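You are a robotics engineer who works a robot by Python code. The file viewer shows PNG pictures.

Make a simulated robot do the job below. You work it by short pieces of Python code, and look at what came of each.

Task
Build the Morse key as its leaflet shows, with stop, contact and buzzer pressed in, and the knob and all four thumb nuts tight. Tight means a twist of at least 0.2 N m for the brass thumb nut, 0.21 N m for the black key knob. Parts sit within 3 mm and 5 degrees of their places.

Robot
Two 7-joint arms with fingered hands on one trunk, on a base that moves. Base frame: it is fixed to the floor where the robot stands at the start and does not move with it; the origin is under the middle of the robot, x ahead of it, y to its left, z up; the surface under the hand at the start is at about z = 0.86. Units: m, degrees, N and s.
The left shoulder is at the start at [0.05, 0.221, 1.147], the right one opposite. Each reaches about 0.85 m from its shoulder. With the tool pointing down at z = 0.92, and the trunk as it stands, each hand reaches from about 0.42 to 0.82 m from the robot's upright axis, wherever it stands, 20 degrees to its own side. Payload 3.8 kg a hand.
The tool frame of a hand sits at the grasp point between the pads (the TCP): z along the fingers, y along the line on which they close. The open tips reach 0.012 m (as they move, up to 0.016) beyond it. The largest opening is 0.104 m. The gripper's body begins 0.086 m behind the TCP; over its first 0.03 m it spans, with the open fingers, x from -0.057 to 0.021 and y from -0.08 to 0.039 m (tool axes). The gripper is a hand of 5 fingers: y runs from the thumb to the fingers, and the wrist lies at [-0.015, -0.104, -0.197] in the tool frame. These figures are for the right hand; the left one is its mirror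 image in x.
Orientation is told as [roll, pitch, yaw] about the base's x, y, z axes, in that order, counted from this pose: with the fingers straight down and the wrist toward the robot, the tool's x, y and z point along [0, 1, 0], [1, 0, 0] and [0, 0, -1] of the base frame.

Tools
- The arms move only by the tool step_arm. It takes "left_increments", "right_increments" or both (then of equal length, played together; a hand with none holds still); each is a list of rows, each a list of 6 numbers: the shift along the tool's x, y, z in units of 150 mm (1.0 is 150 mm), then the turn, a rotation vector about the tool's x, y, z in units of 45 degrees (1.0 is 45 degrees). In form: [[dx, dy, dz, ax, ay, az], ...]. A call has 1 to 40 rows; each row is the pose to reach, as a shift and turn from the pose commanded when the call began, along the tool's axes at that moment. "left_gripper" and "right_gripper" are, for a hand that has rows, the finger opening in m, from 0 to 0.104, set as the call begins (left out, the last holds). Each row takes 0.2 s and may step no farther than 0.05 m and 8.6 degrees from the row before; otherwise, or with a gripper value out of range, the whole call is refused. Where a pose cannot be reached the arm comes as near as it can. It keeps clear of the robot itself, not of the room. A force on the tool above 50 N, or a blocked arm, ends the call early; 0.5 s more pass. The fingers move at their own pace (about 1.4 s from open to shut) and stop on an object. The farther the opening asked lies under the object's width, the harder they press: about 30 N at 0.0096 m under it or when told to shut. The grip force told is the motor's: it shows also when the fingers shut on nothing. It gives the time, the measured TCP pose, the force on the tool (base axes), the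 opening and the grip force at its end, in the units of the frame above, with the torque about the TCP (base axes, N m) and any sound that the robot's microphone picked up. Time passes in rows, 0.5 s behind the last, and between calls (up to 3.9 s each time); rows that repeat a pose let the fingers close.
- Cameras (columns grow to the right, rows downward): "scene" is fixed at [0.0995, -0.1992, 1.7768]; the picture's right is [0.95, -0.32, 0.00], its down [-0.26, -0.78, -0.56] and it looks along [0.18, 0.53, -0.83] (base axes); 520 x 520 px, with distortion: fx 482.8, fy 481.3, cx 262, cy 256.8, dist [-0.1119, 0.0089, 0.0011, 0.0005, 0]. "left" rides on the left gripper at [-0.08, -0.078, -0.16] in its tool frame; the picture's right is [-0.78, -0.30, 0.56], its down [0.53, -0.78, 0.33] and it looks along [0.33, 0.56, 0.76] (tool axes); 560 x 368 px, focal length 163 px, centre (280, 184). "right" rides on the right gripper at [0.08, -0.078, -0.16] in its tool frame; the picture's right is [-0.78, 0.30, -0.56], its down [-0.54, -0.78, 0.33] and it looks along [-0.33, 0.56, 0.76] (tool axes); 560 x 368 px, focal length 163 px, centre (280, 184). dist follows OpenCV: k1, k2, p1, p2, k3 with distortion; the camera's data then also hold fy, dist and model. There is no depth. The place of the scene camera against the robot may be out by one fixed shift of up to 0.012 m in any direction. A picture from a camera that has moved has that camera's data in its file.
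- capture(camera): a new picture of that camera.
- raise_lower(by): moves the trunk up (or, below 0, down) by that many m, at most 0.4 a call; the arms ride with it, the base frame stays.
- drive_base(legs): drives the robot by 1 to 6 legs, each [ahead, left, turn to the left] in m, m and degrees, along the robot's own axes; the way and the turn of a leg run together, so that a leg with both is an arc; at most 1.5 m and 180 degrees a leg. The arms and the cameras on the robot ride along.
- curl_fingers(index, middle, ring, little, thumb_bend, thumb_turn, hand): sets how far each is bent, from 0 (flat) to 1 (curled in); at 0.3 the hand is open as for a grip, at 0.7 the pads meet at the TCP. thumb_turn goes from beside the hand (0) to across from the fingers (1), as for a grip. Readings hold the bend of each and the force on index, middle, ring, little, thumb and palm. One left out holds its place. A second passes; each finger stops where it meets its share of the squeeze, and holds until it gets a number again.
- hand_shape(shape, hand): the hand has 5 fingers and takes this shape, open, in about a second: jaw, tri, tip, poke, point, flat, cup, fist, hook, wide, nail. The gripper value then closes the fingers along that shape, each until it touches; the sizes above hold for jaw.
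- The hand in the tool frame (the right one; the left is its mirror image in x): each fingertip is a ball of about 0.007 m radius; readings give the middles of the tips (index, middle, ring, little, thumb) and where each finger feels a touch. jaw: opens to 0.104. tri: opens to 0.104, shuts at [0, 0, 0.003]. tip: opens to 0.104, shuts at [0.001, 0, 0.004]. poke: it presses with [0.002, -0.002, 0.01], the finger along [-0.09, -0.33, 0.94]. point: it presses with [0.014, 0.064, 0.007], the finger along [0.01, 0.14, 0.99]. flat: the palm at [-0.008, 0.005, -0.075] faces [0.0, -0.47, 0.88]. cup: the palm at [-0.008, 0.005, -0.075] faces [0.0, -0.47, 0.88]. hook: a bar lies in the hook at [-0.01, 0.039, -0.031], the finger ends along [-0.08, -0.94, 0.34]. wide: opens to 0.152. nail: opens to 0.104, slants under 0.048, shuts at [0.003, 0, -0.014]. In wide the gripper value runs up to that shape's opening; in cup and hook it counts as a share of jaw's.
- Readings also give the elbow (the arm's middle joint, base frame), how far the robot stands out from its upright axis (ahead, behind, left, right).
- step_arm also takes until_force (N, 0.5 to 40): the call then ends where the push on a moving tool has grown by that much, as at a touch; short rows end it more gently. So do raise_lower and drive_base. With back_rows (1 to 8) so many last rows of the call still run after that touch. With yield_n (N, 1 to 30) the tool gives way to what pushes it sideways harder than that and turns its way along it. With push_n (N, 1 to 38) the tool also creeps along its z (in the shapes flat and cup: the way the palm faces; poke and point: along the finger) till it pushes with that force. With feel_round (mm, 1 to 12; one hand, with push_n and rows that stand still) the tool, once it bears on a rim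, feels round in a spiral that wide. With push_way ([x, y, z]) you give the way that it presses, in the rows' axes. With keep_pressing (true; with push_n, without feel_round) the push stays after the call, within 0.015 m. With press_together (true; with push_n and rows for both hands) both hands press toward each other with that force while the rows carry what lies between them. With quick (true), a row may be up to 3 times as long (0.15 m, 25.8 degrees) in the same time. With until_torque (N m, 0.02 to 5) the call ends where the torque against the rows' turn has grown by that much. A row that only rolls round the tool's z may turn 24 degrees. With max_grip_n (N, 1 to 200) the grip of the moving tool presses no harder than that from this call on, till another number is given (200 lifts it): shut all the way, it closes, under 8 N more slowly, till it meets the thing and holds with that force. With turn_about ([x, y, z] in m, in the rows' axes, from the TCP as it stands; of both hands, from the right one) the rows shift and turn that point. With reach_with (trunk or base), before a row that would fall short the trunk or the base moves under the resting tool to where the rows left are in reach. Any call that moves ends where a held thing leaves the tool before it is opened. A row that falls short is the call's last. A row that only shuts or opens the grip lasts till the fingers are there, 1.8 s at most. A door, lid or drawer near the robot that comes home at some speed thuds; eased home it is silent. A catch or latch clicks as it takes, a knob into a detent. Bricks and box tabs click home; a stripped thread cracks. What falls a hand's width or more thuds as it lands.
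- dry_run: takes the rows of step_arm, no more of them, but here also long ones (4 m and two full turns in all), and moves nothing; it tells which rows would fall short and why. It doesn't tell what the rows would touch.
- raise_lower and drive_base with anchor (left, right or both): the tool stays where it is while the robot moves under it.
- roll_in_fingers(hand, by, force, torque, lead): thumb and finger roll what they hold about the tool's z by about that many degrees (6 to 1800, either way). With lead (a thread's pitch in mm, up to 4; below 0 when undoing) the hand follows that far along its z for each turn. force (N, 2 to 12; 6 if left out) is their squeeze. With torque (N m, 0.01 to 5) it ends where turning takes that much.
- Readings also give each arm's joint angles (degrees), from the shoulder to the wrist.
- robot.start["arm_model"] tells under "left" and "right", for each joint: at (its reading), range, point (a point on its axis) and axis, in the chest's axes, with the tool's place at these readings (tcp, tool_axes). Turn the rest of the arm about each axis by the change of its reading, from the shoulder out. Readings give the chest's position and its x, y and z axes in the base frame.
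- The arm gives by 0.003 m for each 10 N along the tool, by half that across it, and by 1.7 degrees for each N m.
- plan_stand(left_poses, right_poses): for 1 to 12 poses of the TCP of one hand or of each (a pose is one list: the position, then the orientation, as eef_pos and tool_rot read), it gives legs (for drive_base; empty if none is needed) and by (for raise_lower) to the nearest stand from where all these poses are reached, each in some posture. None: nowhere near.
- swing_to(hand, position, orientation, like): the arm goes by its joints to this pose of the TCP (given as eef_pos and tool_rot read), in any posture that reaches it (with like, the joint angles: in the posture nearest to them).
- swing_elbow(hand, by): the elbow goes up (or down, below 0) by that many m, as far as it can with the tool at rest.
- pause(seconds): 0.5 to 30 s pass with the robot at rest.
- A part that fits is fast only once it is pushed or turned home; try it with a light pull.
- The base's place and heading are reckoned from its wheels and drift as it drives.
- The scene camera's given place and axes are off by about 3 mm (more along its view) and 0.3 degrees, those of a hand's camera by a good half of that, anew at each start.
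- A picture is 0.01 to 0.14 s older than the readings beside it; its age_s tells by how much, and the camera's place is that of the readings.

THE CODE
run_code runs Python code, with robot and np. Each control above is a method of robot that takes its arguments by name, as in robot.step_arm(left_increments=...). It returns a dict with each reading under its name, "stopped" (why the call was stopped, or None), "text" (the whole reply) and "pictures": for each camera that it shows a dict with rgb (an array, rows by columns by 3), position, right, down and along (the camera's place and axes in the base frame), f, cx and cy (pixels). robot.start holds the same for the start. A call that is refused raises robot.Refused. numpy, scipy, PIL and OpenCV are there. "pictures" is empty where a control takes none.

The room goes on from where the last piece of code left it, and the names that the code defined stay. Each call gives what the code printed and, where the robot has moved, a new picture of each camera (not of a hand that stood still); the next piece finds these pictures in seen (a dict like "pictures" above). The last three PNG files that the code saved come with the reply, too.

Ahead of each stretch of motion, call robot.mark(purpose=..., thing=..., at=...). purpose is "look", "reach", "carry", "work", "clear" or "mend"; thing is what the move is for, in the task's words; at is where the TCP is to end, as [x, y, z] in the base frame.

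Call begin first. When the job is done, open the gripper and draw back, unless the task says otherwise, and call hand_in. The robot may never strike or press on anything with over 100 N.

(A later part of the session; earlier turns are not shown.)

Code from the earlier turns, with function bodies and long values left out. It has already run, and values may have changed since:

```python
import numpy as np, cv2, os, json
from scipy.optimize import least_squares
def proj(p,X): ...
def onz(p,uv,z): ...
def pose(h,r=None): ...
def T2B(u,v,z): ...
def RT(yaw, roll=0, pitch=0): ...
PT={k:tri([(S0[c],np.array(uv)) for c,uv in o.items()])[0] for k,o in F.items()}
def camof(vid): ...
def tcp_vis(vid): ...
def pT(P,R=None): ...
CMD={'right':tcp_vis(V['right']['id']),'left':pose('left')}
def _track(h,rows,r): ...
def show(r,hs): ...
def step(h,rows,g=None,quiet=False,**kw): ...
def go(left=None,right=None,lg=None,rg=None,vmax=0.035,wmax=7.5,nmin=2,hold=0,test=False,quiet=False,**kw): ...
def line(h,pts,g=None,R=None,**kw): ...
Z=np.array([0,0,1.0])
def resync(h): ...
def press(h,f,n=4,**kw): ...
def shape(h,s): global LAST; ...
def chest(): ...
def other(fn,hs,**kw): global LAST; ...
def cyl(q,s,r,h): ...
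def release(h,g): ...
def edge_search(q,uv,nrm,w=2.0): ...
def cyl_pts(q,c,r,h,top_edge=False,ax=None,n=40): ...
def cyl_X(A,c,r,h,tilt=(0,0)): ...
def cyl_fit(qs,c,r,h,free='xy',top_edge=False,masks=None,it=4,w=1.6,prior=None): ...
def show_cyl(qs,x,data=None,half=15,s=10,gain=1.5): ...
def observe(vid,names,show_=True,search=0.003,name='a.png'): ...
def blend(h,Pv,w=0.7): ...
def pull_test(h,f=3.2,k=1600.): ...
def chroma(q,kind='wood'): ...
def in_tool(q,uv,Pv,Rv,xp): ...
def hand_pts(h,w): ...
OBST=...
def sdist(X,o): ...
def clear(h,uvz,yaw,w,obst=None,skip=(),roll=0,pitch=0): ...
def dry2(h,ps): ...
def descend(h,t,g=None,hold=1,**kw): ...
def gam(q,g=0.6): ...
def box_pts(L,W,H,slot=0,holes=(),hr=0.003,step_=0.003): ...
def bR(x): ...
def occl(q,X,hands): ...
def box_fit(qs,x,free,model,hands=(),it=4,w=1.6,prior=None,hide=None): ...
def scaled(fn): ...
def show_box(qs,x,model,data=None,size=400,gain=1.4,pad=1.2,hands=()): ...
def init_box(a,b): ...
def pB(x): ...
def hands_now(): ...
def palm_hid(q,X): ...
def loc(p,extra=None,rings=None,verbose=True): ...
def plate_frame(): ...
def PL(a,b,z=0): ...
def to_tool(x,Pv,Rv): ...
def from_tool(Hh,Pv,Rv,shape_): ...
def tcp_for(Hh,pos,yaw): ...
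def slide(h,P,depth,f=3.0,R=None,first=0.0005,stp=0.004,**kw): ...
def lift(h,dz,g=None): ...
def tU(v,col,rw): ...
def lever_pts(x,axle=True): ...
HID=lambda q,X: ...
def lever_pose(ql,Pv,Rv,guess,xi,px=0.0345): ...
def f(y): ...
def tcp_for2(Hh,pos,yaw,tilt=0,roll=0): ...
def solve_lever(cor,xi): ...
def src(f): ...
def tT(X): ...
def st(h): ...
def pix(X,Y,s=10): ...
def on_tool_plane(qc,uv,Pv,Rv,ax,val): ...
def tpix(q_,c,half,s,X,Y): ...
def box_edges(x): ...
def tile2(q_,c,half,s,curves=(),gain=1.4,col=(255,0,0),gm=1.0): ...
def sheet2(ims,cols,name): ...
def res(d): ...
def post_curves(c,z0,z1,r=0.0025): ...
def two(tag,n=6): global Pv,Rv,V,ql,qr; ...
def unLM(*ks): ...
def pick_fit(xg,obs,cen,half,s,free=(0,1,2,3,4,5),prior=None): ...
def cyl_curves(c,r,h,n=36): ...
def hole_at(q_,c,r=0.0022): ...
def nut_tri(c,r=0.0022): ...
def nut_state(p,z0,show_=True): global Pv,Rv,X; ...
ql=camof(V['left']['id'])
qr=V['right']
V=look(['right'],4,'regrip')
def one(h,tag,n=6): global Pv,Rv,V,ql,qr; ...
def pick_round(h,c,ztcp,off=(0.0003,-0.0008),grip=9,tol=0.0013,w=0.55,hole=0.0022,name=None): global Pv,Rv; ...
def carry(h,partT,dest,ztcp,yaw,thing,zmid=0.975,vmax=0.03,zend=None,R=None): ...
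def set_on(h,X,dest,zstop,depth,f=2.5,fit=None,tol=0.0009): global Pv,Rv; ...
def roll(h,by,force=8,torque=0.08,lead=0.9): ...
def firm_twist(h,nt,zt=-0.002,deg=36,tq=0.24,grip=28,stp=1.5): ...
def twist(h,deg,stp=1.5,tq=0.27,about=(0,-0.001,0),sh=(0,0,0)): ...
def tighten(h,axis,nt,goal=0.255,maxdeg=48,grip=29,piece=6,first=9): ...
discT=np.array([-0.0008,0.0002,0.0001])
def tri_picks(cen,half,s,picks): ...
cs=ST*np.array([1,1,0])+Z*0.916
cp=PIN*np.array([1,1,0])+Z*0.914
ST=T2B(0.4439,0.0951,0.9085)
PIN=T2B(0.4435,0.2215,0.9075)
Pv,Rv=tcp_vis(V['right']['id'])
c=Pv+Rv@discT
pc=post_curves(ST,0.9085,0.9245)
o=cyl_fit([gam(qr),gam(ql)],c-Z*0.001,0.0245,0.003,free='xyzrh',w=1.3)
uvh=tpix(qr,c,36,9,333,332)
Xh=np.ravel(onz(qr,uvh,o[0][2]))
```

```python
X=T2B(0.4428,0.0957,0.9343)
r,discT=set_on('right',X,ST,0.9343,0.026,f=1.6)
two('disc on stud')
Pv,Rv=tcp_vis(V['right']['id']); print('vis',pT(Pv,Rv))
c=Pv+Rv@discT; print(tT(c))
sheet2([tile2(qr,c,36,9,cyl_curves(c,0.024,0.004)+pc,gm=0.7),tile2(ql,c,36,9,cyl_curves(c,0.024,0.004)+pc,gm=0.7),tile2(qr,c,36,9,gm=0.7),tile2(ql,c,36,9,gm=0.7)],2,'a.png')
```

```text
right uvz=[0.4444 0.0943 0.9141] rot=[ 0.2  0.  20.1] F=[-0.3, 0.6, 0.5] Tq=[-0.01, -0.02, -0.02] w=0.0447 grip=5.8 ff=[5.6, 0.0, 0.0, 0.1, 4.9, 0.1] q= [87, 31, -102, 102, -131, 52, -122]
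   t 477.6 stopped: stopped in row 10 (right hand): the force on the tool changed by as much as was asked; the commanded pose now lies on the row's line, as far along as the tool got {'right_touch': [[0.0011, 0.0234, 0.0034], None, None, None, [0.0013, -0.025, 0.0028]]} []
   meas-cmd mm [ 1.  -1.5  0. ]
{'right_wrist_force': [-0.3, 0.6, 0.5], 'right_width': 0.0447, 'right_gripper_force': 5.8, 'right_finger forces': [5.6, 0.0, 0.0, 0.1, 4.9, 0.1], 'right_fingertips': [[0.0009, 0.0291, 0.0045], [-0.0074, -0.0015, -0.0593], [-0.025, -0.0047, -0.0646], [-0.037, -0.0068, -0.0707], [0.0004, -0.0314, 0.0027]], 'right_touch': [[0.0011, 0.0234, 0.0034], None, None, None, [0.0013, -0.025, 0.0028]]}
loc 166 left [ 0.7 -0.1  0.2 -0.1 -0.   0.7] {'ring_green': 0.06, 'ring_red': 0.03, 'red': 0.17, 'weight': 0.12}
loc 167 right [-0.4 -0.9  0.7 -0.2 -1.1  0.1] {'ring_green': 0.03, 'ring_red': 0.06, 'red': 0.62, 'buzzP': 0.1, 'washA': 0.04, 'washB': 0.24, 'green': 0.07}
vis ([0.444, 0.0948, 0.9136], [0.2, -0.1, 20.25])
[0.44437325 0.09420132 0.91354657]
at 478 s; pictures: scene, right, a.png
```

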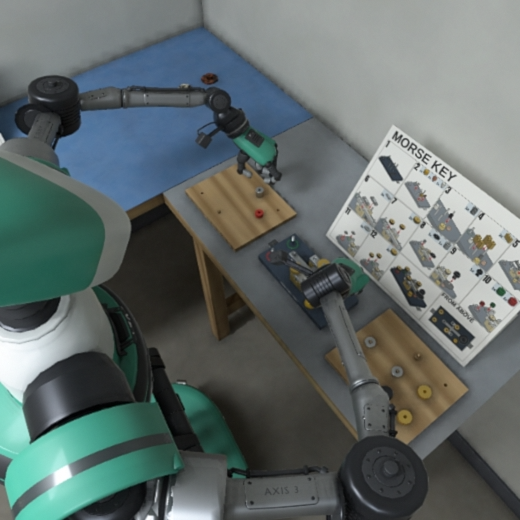

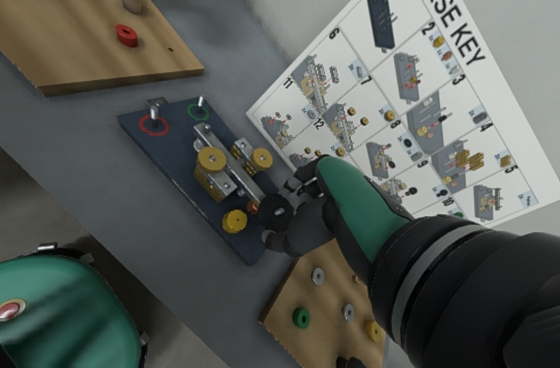

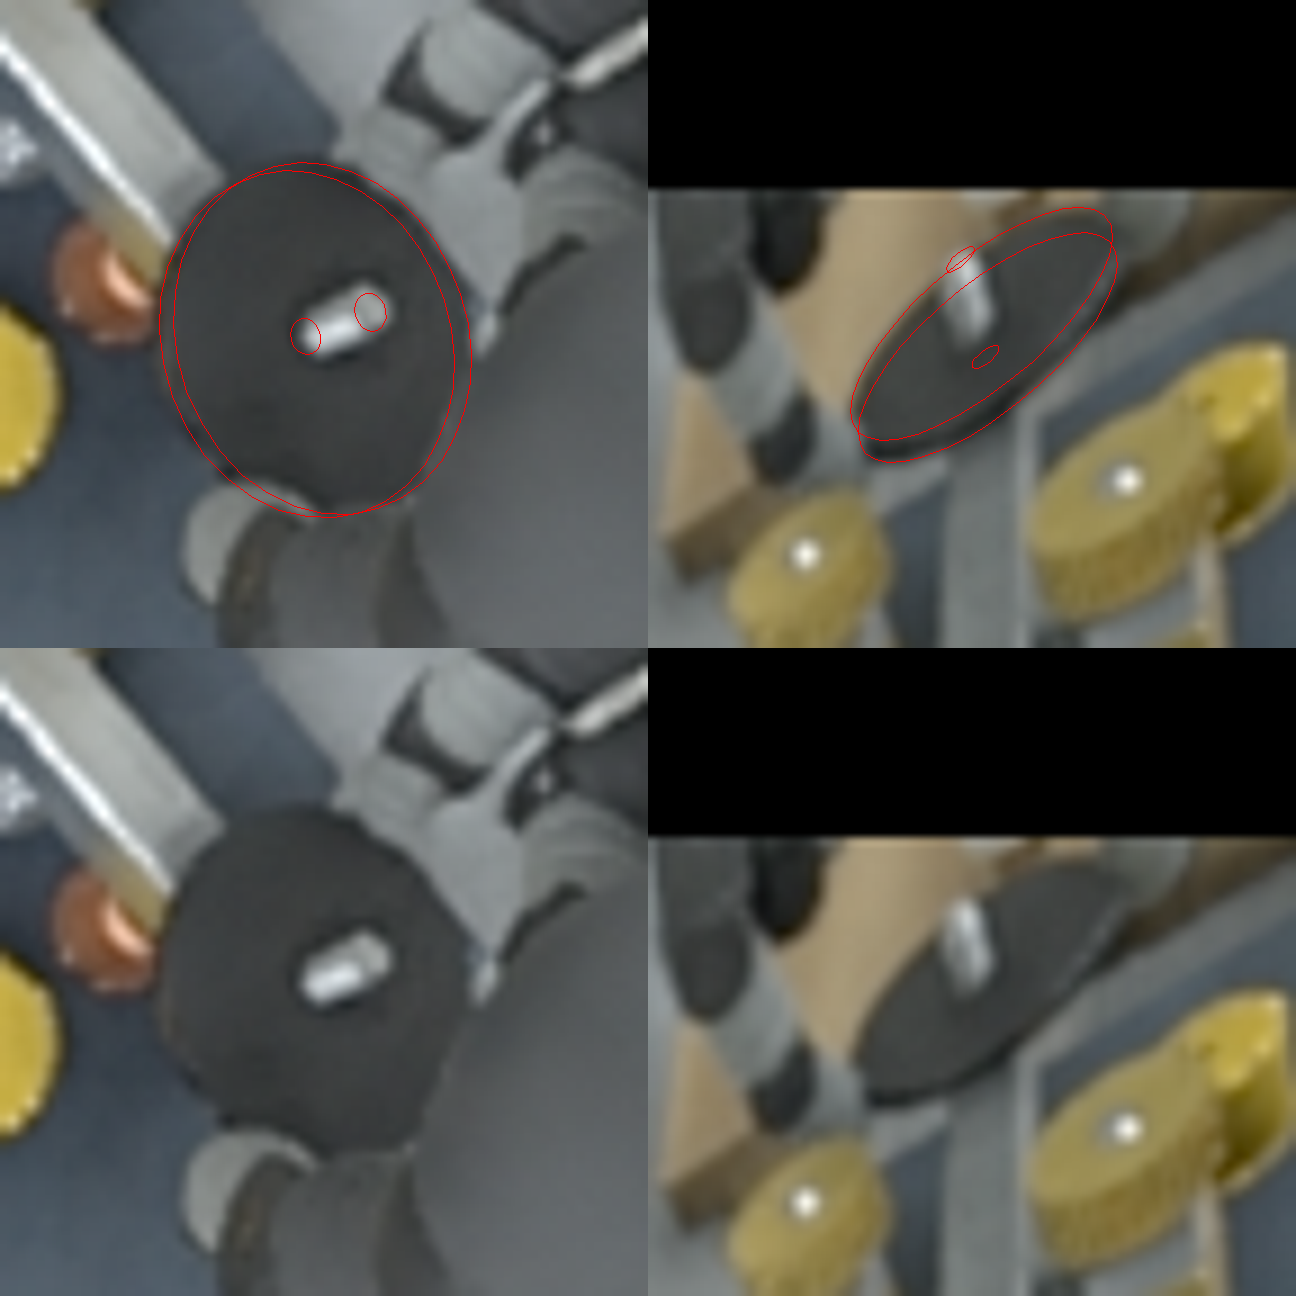

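```python
robot.mark(purpose='clear',thing='disc',at=list(CMD['right'][0]+Z*0.03))
release('right',0.058)
CMD['right']=pose('right'); c=tT(CMD['right'][0])
cK=tT(PT['knob'])
robot.mark(purpose='reach',thing='knob',at=list(T2B(cK[0],cK[1],0.93)))
wp=[(T2B(c[0],c[1],0.945),RT(20)),(T2B(c[0]-0.004,c[1]-0.02,0.968),RT(20)),(T2B(cK[0]+0.004,cK[1]+0.02,0.966),RT(20)),(T2B(cK[0],cK[1],0.932),RT(20))]
r=go(right=wp,vmax=0.04,hold=1)
two('over knob')
Pv,Rv=tcp_vis(V['right']['id']); print('vis',pT(Pv,Rv)); PvR,RvR,qrK=Pv.copy(),Rv.copy(),qr
Pv,Rv=tcp_vis(V['left']['id']); print('vis L',pT(Pv,Rv))
cw=PT['weight']
sheet2([tile2(qr,ST,40,8,gm=0.7),tile2(ql,ST,40,8,gm=0.7),tile2(ql,cw,24,13,cyl_curves(cw,0.010,0.019)),tile2(camof(118),cw,24,13,cyl_curves(cw,0.010,0.019))],2,'a.png')
ims=[tile2(camof(i),PT['knob'],24,8,gain=1.3,gm=0.55) for i in (V['right']['id'],163,161,128,126,110,114,108,165)]
sheet2(ims,3,'b.png')
```

```text
right uvz=[0.4444 0.094  0.9142] rot=[ 0.2  0.  20.1] F=[0.6, 0.5, 0.9] Tq=[0.03, 0.02, 0.0] w=0.0577 grip=0.1 ff=[0.0, 0.0, 0.1, 0.0, 0.0, 0.0] q= [87, 31, -102, 102, -131, 52, -122]
   t 479.1 stopped: None {'left_mean force': [-0.11, 0.06, -0.01], 'right_mean force': [-0.14, 0.28, -0.01]} []
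   meas-cmd mm [ 1.1 -1.8  0.1]
right uvz=[ 0.3918 -0.1198  0.9311] rot=[ 0.2  0.  20.1] F=[1.2, 1.1, 0.5] Tq=[-0.03, 0.03, 0.0] w=0.0580 grip=0.0 ff=[0.0, 0.1, 0.0, 0.0, 0.0, 0.0] q= [89, 70, -102, 115, -116, 42, -152]
   t 481.7 stopped: None {} []
   meas-cmd mm [ 1.1  1.5 -0.9]
loc 168 left [ 0.6  0.1 -0.   0.3  0.2  0.5] {'ring_green': 0.08, 'ring_red': 0.0, 'red': 0.15, 'weight': 0.11, 'buzzP': 0.11}
loc 169 right [ 0.7 -0.6  0.6 -1.9 -0.7  1.1] {'buzzP': 0.02, 'washA': 0.06, 'green': 0.05}
vis ([0.3916, -0.1201, 0.9312], [0.15, -0.11, 20.21])
vis L ([0.4996, 0.4341, 0.924], [0.18, 0.08, -59.98])
at 482 s; pictures: scene, right, a.png, b.png
```

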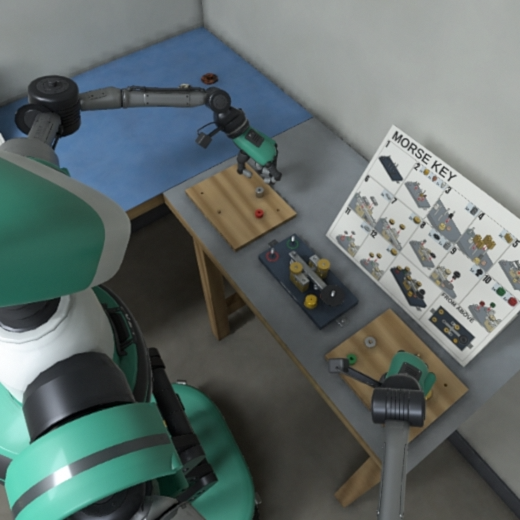

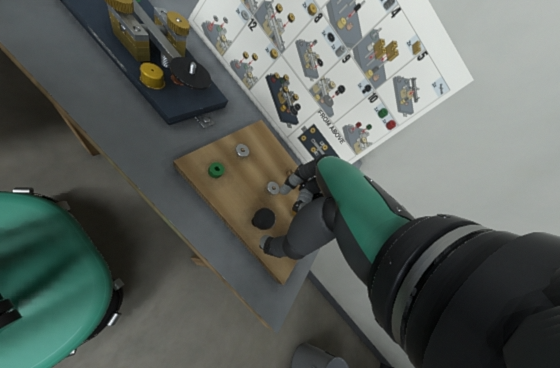

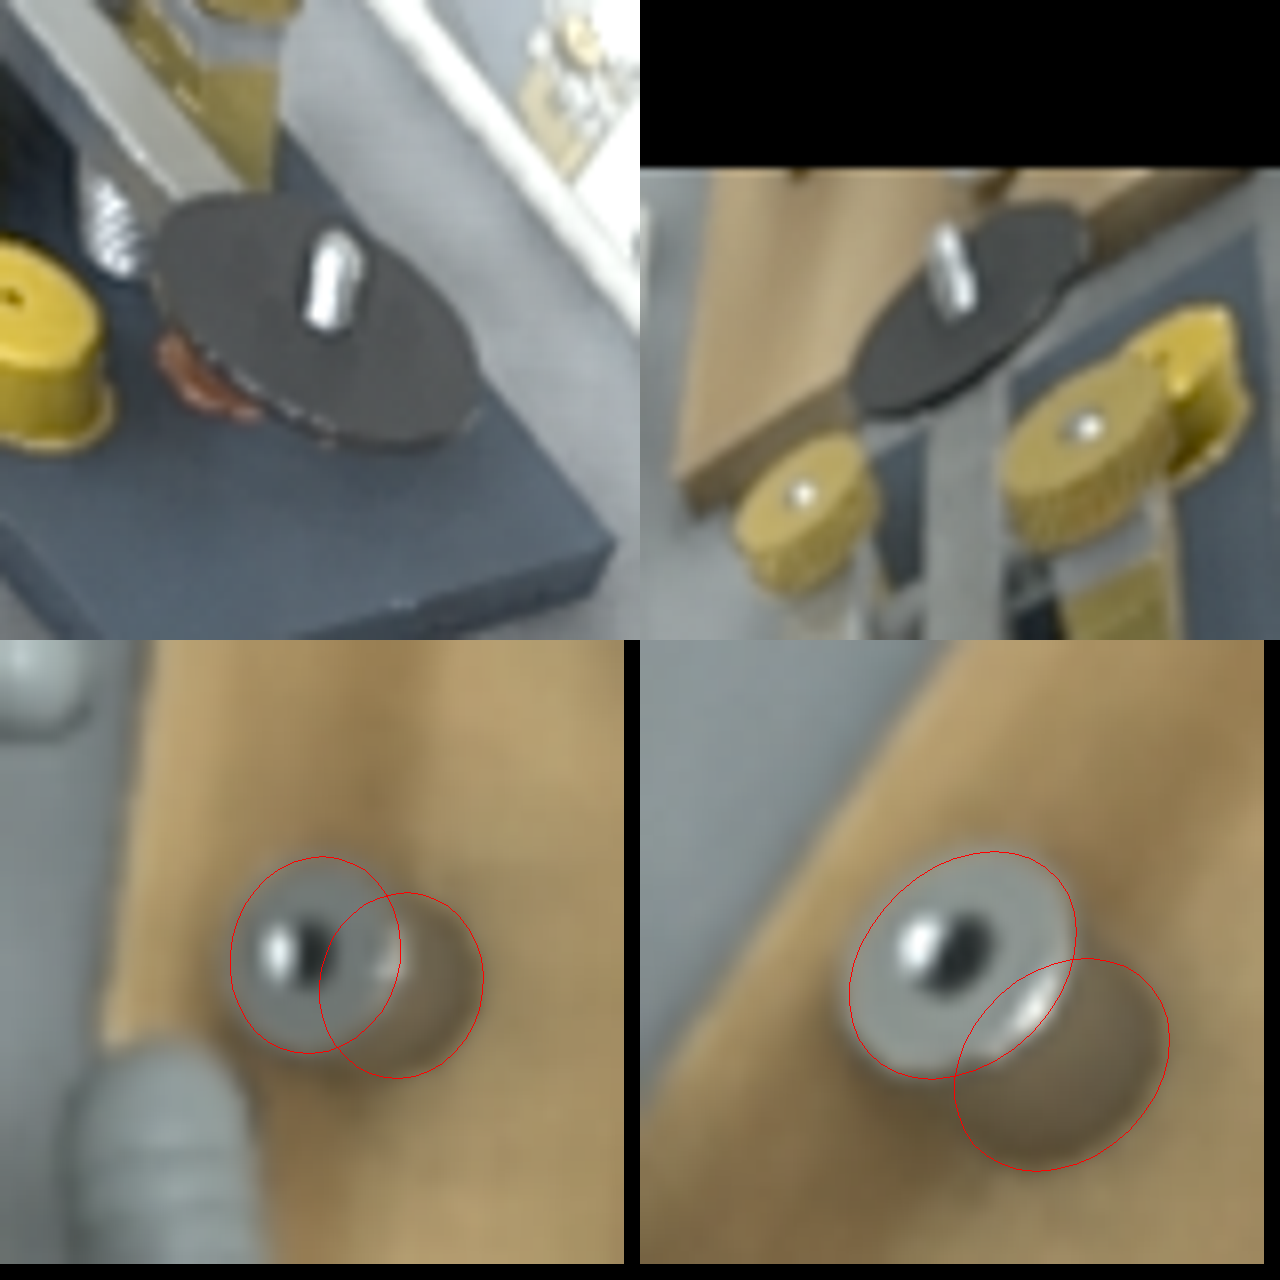

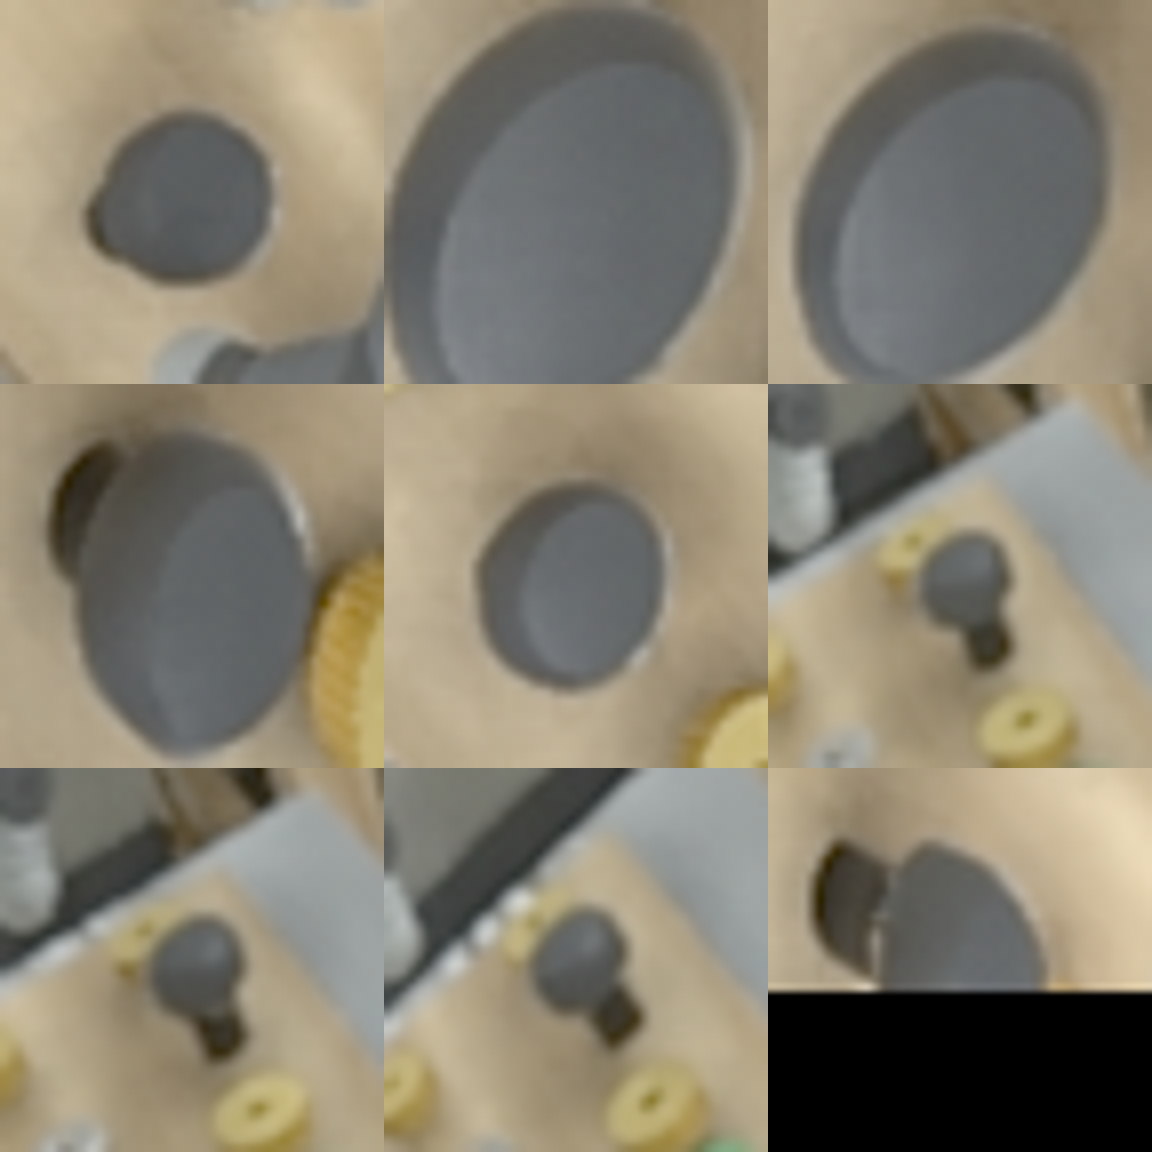

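```python
OBST['disc']=('c',0.4439,0.0951,0.0245,0.908,0.9125)
o=cyl_fit([ql,camof(118),camof(117),camof(104),camof(103)],PT['weight'],0.010,0.019,free='xyzr',top_edge=True,w=1.3); print(tT(o[0][:3]),o[0][3], tT(PT['weight']))
cw=o[0][:3].copy(); cw[2]=0.894
robot.mark(purpose='reach',thing='weight',at=list(cw*np.array([1,1,0])+Z*0.874))
CMD['left']=(CMD['left'][0],pose('left')[1])
print(st('left'))
wT,cc=pick_round('left',cw,0.8738,off=(-0.0027,-0.0006),grip=9,tol=0.0012,w=0.8,hole=None,name='weight')
o=cyl_fit([ql],cw,0.010,0.019,free='xy',top_edge=True,w=1.3); print(tT(o[0][:3]),Rv.T@(o[0][:3]-Pv))
sheet2([tile2(ql,cw,32,10,cyl_curves(o[0][:3],0.010,0.019))],1,'a.png')
```

```text
[0.50079955 0.43172381 0.89381746] 0.01002342279307956 [0.50037786 0.43172473 0.89377656]
{'left_wrist_force': [-0.2, -0.2, 0.0], 'left_width': 0.0308, 'left_gripper_force': 0.0, 'left_finger forces': [0.0, 0.1, 0.0, 0.0, 0.1, 0.0], 'left_fingertips': [[-0.0022, 0.022, -0.0136], [0.0088, -0.0042, -0.047], [0.0254, -0.0074, -0.0547], [0.036, -0.0094, -0.0622], [-0.0017, -0.023, -0.0149]]}
left uvz=[0.5028 0.4322 0.8753] rot=[  0.2   0.1 -59.9] F=[0.6, -0.6, 1.3] Tq=[0.0, -0.02, 0.01] w=0.0308 grip=0.1 ff=[0.1, 0.0, 0.1, 0.0, 0.1, 0.1] q= [70, 69, -86, 81, 116, -46, -57]
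   t 483.7 stopped: None {} []
   meas-cmd mm [-0.6 -0.4  1.5]
loc 170 left [ 1.2 -0.3  0.2 -0.9  0.3  0.3] {'ring_green': 0.02, 'ring_red': 0.03, 'red': 0.11}
vis ([0.5038, 0.433, 0.8746], [0.23, 0.12, -59.94])
in tool [-0.0032 -0.0004 -0.0194]
left uvz=[0.5028 0.4323 0.8757] rot=[  0.2   0.1 -59.9] F=[0.1, 0.4, 0.4] Tq=[-0.01, -0.04, -0.01] w=0.0139 grip=9.2 ff=[9.2, 0.0, 0.1, 0.0, 9.5, 0.0] q= [70, 69, -86, 81, 116, -46, -57]
   t 485.2 stopped: None {'left_mean force': [-0.28, 0.07, -0.13], 'left_touch': [[-0.0022, 0.0092, -0.0112], None, None, None, [-0.0023, -0.01, -0.0118]], 'right_mean force': [-0.14, -0.01, 0.16]} []
   meas-cmd mm [-0.6 -0.3  1.9]
{'left_wrist_force': [0.1, 0.4, 0.4], 'left_width': 0.0139, 'left_gripper_force': 9.2, 'left_finger forces': [9.2, 0.0, 0.1, 0.0, 9.5, 0.0], 'left_fingertips': [[-0.0033, 0.0135, -0.0146], [0.0091, -0.0037, -0.0513], [0.0253, -0.0067, -0.0605], [0.0357, -0.0079, -0.066], [-0.0033, -0.0169, -0.015]], 'left_touch': [[-0.0022, 0.0092, -0.0112], None, None, None, [-0.0023, -0.01, -0.0118]]}
loc 171 left [ 1.3 -0.2  0.  -0.7  0.5 -0.2] {'ring_green': 0.03, 'ring_red': 0.03, 'red': 0.05}
vis ([0.5036, 0.4332, 0.875], [0.23, 0.09, -59.93])
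in tool [-0.0031 -0.0002 -0.019 ]
[0.50004006 0.43227365 0.894     ] [-0.00346264 -0.00101713 -0.01899162]
at 485 s; pictures: scene, left, a.png
```

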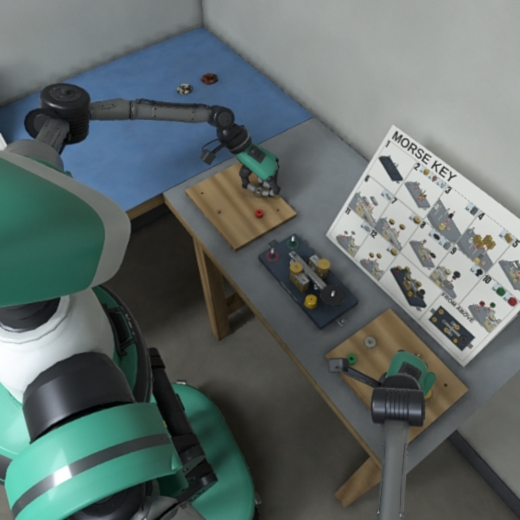

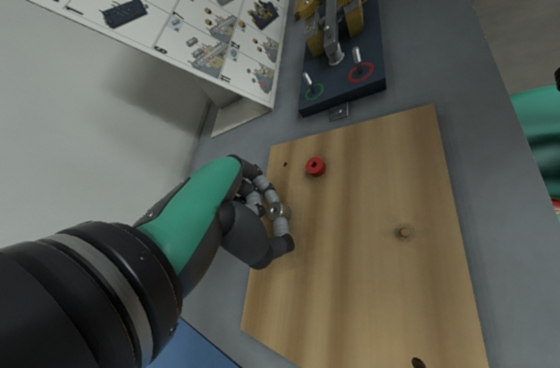

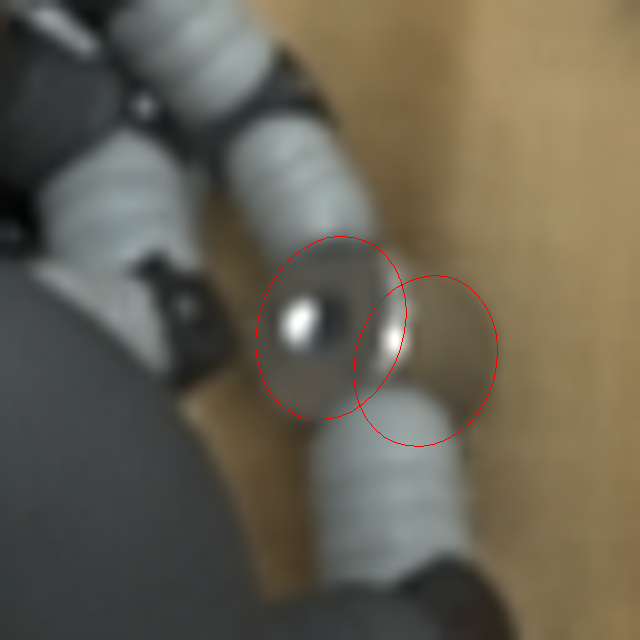

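```python
wT=np.array([-0.0031,-0.0005,-0.019])
CMD['left']=(Pv,pose('left')[1])
r=carry('left',wT,PIN,0.9255,-48,'weight',zmid=0.945,vmax=0.028,zend=0.9075)
two('weight over pin')
Pv,Rv=tcp_vis(V['left']['id']); print('vis',pT(Pv,Rv))
c=Pv+Rv@wT
o=cyl_fit([ql,qr],c,0.010,0.019,free='xyab',top_edge=True,w=1.2); print(tT(c),tT(o[0][:3]),np.degrees(o[0][5:7]),Rv.T@(o[0][:3]-Pv))
pc=post_curves(PIN,0.9075,0.9195)
sheet2([tile2(q_,c-Z*0.012,28,11,cyl_curves(c,0.010,0.019)+pc) for q_ in (ql,qr)]+[tile2(q_,c-Z*0.012,28,11,gain=1.6) for q_ in (ql,qr)],2,'a.png')
```

```text
left uvz=[0.4446 0.2246 0.9256] rot=[  0.3  -0.2 -47.8] F=[-0.9, 0.7, -0.1] Tq=[0.01, -0.02, -0.01] w=0.0132 grip=9.1 ff=[10.5, 0.1, 0.1, 0.1, 10.5, 0.0] q= [79, 59, -91, 112, 66, -44, 19]
   t 488.3 stopped: None {'left_touch': [[-0.0021, 0.0098, -0.0113], None, None, None, [-0.002, -0.0099, -0.012]]} []
   meas-cmd mm [-1.5  1.4  0.1]
{'left_wrist_force': [-0.9, 0.7, -0.1], 'left_width': 0.0132, 'left_gripper_force': 9.1, 'left_finger forces': [10.5, 0.1, 0.1, 0.1, 10.5, 0.0], 'left_fingertips': [[-0.0025, 0.0141, -0.0121], [0.0087, -0.0014, -0.0593], [0.0255, -0.0049, -0.0648], [0.0369, -0.0054, -0.0719], [-0.0033, -0.0169, -0.015]], 'left_touch': [[-0.0021, 0.0098, -0.0113], None, None, None, [-0.002, -0.0099, -0.012]]}
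loc 172 left [ 1.3  1.2 -1.6 -0.9 -1.1  1. ] {'ring_red': 0.06, 'red': 0.16, 'buzzP': 0.08, 'washA': 0.28, 'washB': 0.54, 'green': 0.13}
loc 173 right [ 0.6  1.2  0.7 -2.  -0.6  0.5] {'buzzP': 0.02, 'washA': 0.14, 'green': 0.12}
vis ([0.4445, 0.2246, 0.9258], [0.25, -0.13, -47.87])
[0.44173256 0.22285279 0.94479856] [0.44094505 0.2228512  0.94479856] [0.02485061 0.20647271] [-0.00368512 -0.00102706 -0.01900378]
at 488 s; pictures: scene, left, a.png
```

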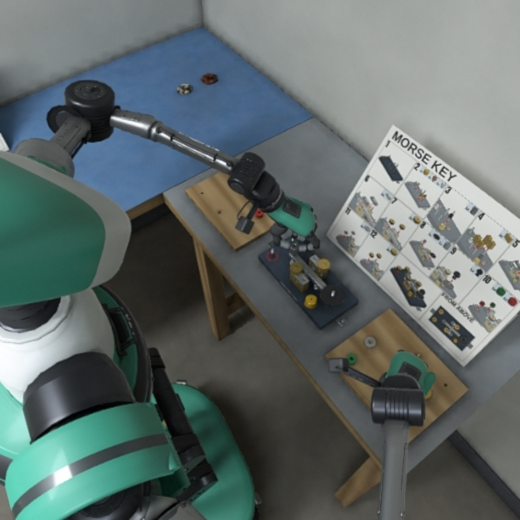

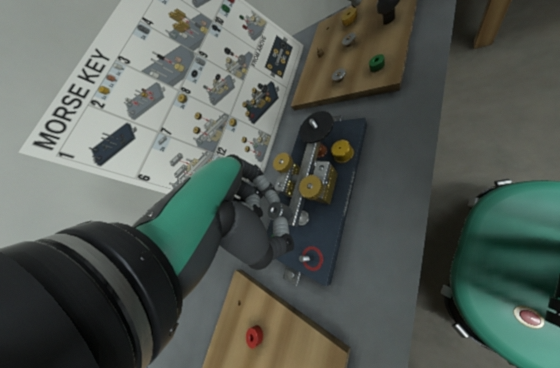

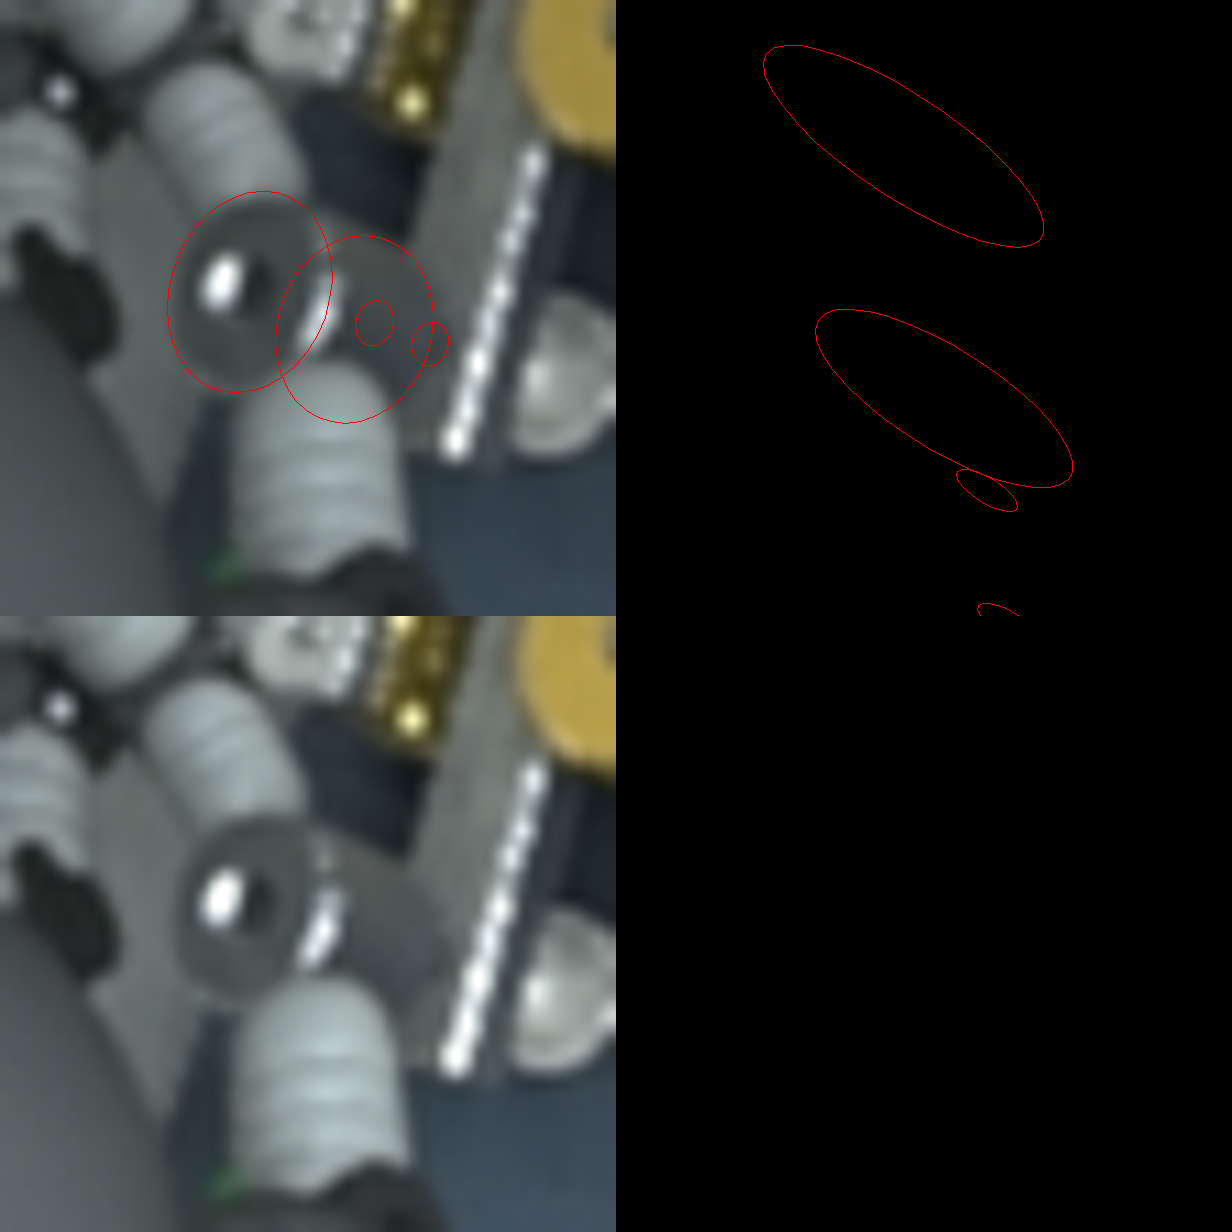

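```python
X=0.5*(c+o[0][:3])
r,wT=set_on('left',X,PIN,0.9425,0.019,f=1.8)
two('weight on pin')
Pv,Rv=tcp_vis(V['left']['id']); print('vis',pT(Pv,Rv))
c=Pv+Rv@wT; print(tT(c))
sheet2([tile2(q_,c-Z*0.012,28,11,cyl_curves(c,0.010,0.019)+pc) for q_ in (ql,qr)]+[tile2(q_,c-Z*0.012,28,11,gain=1.6) for q_ in (ql,qr)],2,'a.png')
```

```text
left uvz=[0.4483 0.2226 0.9213] rot=[  0.3  -0.1 -47.8] F=[-0.8, -0.7, -0.1] Tq=[0.0, 0.0, 0.01] w=0.0132 grip=9.0 ff=[10.5, 0.0, 0.1, 0.0, 10.4, 0.1] q= [80, 58, -93, 110, 67, -43, 19]
   t 489.1 stopped: None {'left_touch': [[-0.0019, 0.0094, -0.0113], None, None, None, [-0.0021, -0.0101, -0.0125]]} []
   meas-cmd mm [ 1.7 -0.6 -2.2]
loc 174 left [ 1.1 -0.  -0.4 -0.1 -0.8  1.5] {'ring_red': 0.02, 'red': 0.3, 'buzzP': 0.04, 'washA': 0.51, 'washB': 0.49, 'green': 0.18}
vis ([0.4486, 0.2229, 0.9225], [0.22, -0.05, -47.93])
left to go [-0.002   0.0003 -0.034 ]
left uvz=[0.4447 0.2224 0.9068] rot=[  0.3  -0.2 -47.8] F=[0.0, -0.4, 0.2] Tq=[0.0, -0.01, -0.04] w=0.0135 grip=9.5 ff=[11.0, 0.1, 0.1, 0.0, 11.2, 0.1] q= [79, 58, -93, 110, 65, -42, 20]
   t 491.1 stopped: stopped in row 8 (left hand): the force on the tool changed by as much as was asked; the commanded pose now lies on the row's line, as far along as the tool got {'left_touch': [[-0.0024, 0.0093, -0.0106], None, None, None, [-0.0029, -0.0098, -0.0114]]} []
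   meas-cmd mm [-2.2 -0.8  0. ]
{'left_wrist_force': [0.0, -0.4, 0.2], 'left_width': 0.0135, 'left_gripper_force': 9.5, 'left_finger forces': [11.0, 0.1, 0.1, 0.0, 11.2, 0.1], 'left_fingertips': [[-0.0025, 0.0141, -0.0121], [0.0087, -0.0014, -0.0593], [0.0255, -0.0049, -0.0648], [0.0369, -0.0054, -0.0719], [-0.0033, -0.0169, -0.015]], 'left_touch': [[-0.0024, 0.0093, -0.0106], None, None, None, [-0.0029, -0.0098, -0.0114]]}
loc 175 left [ 0.9 -0.4  0.4  0.9 -0.5 -0.4] {'ring_red': 0.02, 'red': 0.42, 'buzzP': 0.11, 'washA': 0.23, 'washB': 0.19, 'green': 0.5}
loc 176 right [ 0.6  1.1  0.7 -1.8 -0.7  0.3] {'buzzP': 0.06, 'washA': 0.12, 'green': 0.18}
vis ([0.4458, 0.2226, 0.9089], [0.26, -0.16, -47.9])
[0.44265402 0.22088752 0.92790007]
at 491 s; pictures: scene, left, a.png
```

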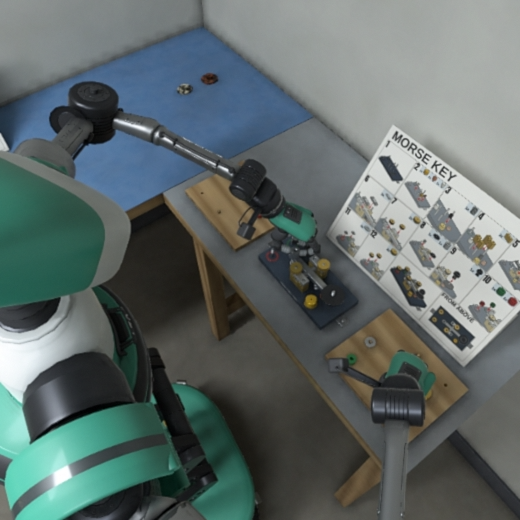

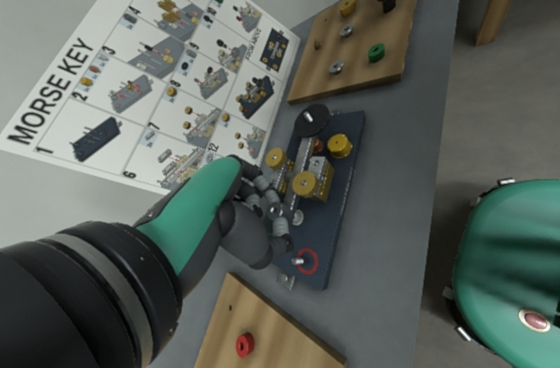

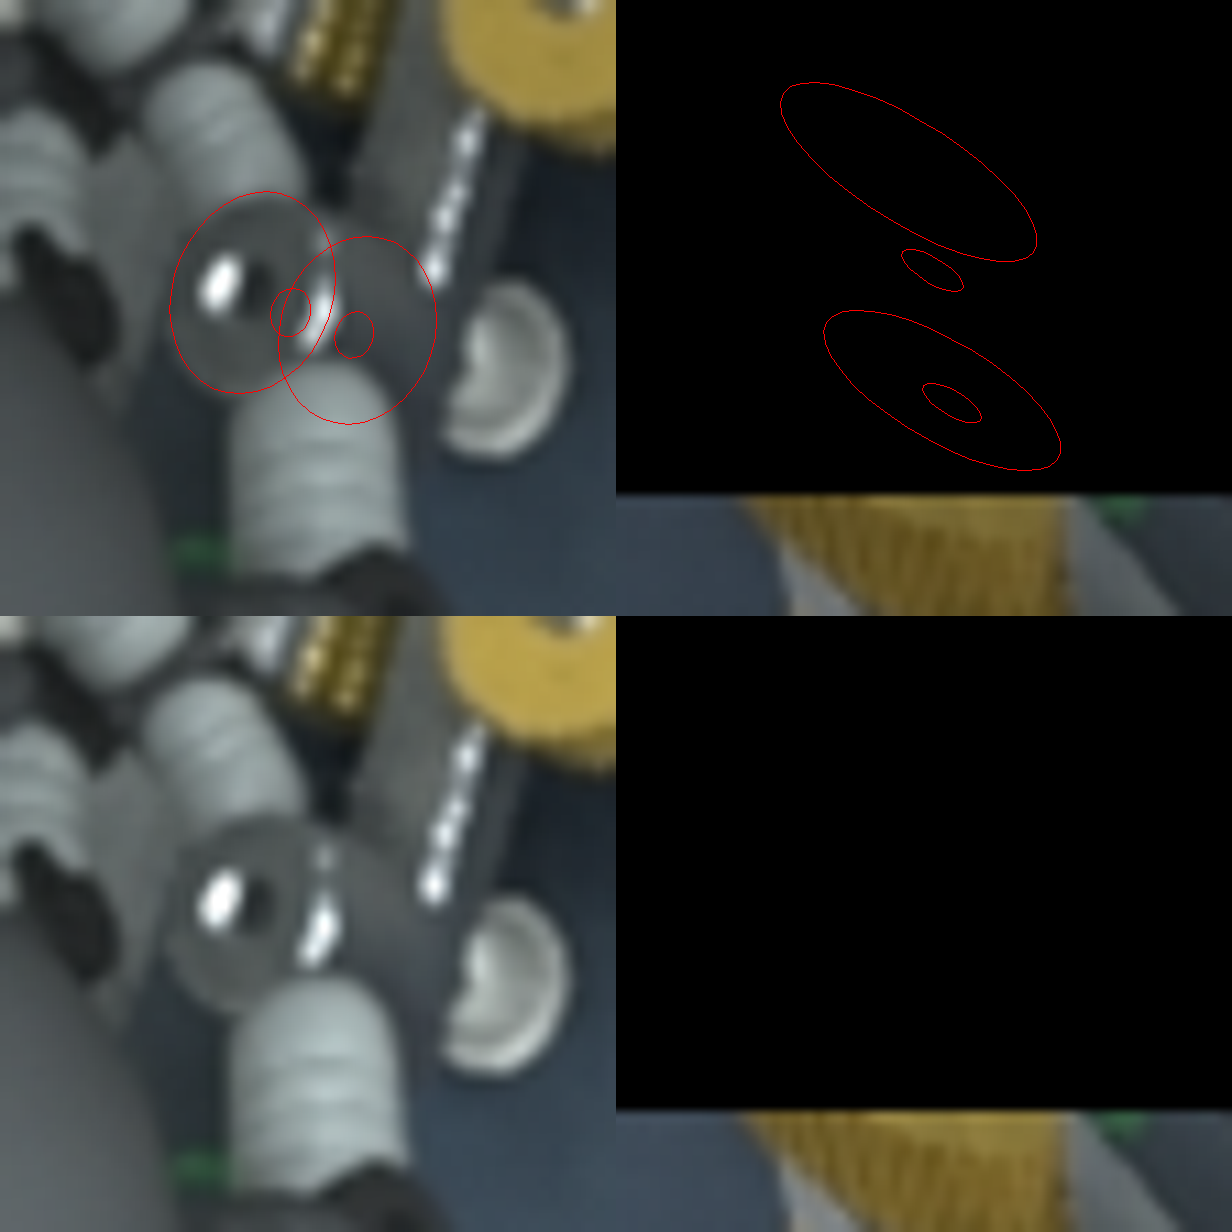

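```python
robot.mark(purpose='clear',thing='weight',at=list(CMD['left'][0]+Z*0.03))
release('left',0.029)
CMD['left']=(Pv,pose('left')[1]); c=tT(Pv)
cR=tT(PT['red'])
robot.mark(purpose='reach',thing='red collar',at=list(T2B(cR[0],cR[1],0.93)))
wp=[(T2B(c[0],c[1],0.94),RT(-48)),(T2B(c[0]+0.002,c[1]+0.02,0.958),RT(-50)),(T2B(cR[0],cR[1]-0.02,0.955),RT(-58)),(T2B(cR[0],cR[1],0.932),RT(-60))]
r=go(left=wp,vmax=0.035,hold=1)
two('weight placed')
Pv,Rv=tcp_vis(V['left']['id']); print('vis',pT(Pv,Rv))
cwp=PIN+Z*0.019
o=cyl_fit([ql],cwp,0.010,0.019,free='xy',top_edge=True,w=1.2); print('weight',tT(o[0][:3]))
sheet2([tile2(ql,PL(0,0,0.035),60,6,cyl_curves(cwp,0.010,0.019),gain=1.5),tile2(qr,PL(0,-0.03,0.035),60,6,cyl_curves(cwp,0.010,0.019),gain=1.5)],2,'a.png')
OBST['weight']=('c',0.4435,0.2215,0.010,0.907,0.927)
# knob
ids=[169,163,161,128,126,110,114,108,172,175]
qs=[gam(camof(i)) for i in ids]
ck=PT['knob'].copy(); ck[2]=0.903
o=cyl_fit(qs,ck,0.014,0.009,free='xyzrh',w=2.5,it=6); print(tT(o[0][:3]),o[0][3:5])
xk=o[0]
ims=[tile2(camof(i),ck,30 if i not in(163,161) else 36,5,cyl_curves(xk[:3],xk[3],xk[4])+cyl_curves(np.r_[xk[:2],0.885],0.006,0.010),gain=1.3,gm=0.55) for i in ids+[174,144]]
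sheet2(ims,4,'b.png')
```

```text
left uvz=[0.4446 0.2223 0.9068] rot=[  0.3  -0.2 -47.8] F=[-0.8, 0.1, 0.6] Tq=[0.0, -0.03, -0.02] w=0.0291 grip=0.0 ff=[0.1, 0.1, 0.0, 0.1, 0.0, 0.0] q= [79, 58, -93, 110, 65, -42, 20]
   t 492.8 stopped: None {'left_mean force': [-0.07, -0.05, -0.04], 'right_mean force': [0.26, 0.03, -0.02]} []
   meas-cmd mm [-2.3 -0.9  0. ]
left uvz=[0.4664 0.3796 0.9286] rot=[ -0.2   0.1 -60.1] F=[0.5, -0.8, 0.2] Tq=[-0.03, -0.01, -0.01] w=0.0291 grip=0.1 ff=[0.0, 0.0, 0.0, 0.0, 0.0, 0.1] q= [75, 75, -85, 99, 105, -46, -38]
   t 495.2 stopped: None {} []
   meas-cmd mm [ 4.3 -0.4 -3.4]
loc 177 left [0.2 0.9 0.5 1.9 1.4 0.3] {'ring_green': 0.02, 'ring_red': 0.03, 'red': 0.32, 'buzzP': 0.37}
loc 178 right [ 0.7  1.2  0.6 -1.9 -0.6  0.3] {'buzzP': 0.05, 'washA': 0.31, 'green': 0.1}
vis ([0.4664, 0.3792, 0.9303], [-0.16, 0.09, -60.05])
weight [0.44380576 0.22036266 0.9265    ]
[ 0.38984807 -0.12105523  0.90423543] [0.01437223 0.008824  ]
at 495 s; pictures: scene, left, a.png, b.png
```

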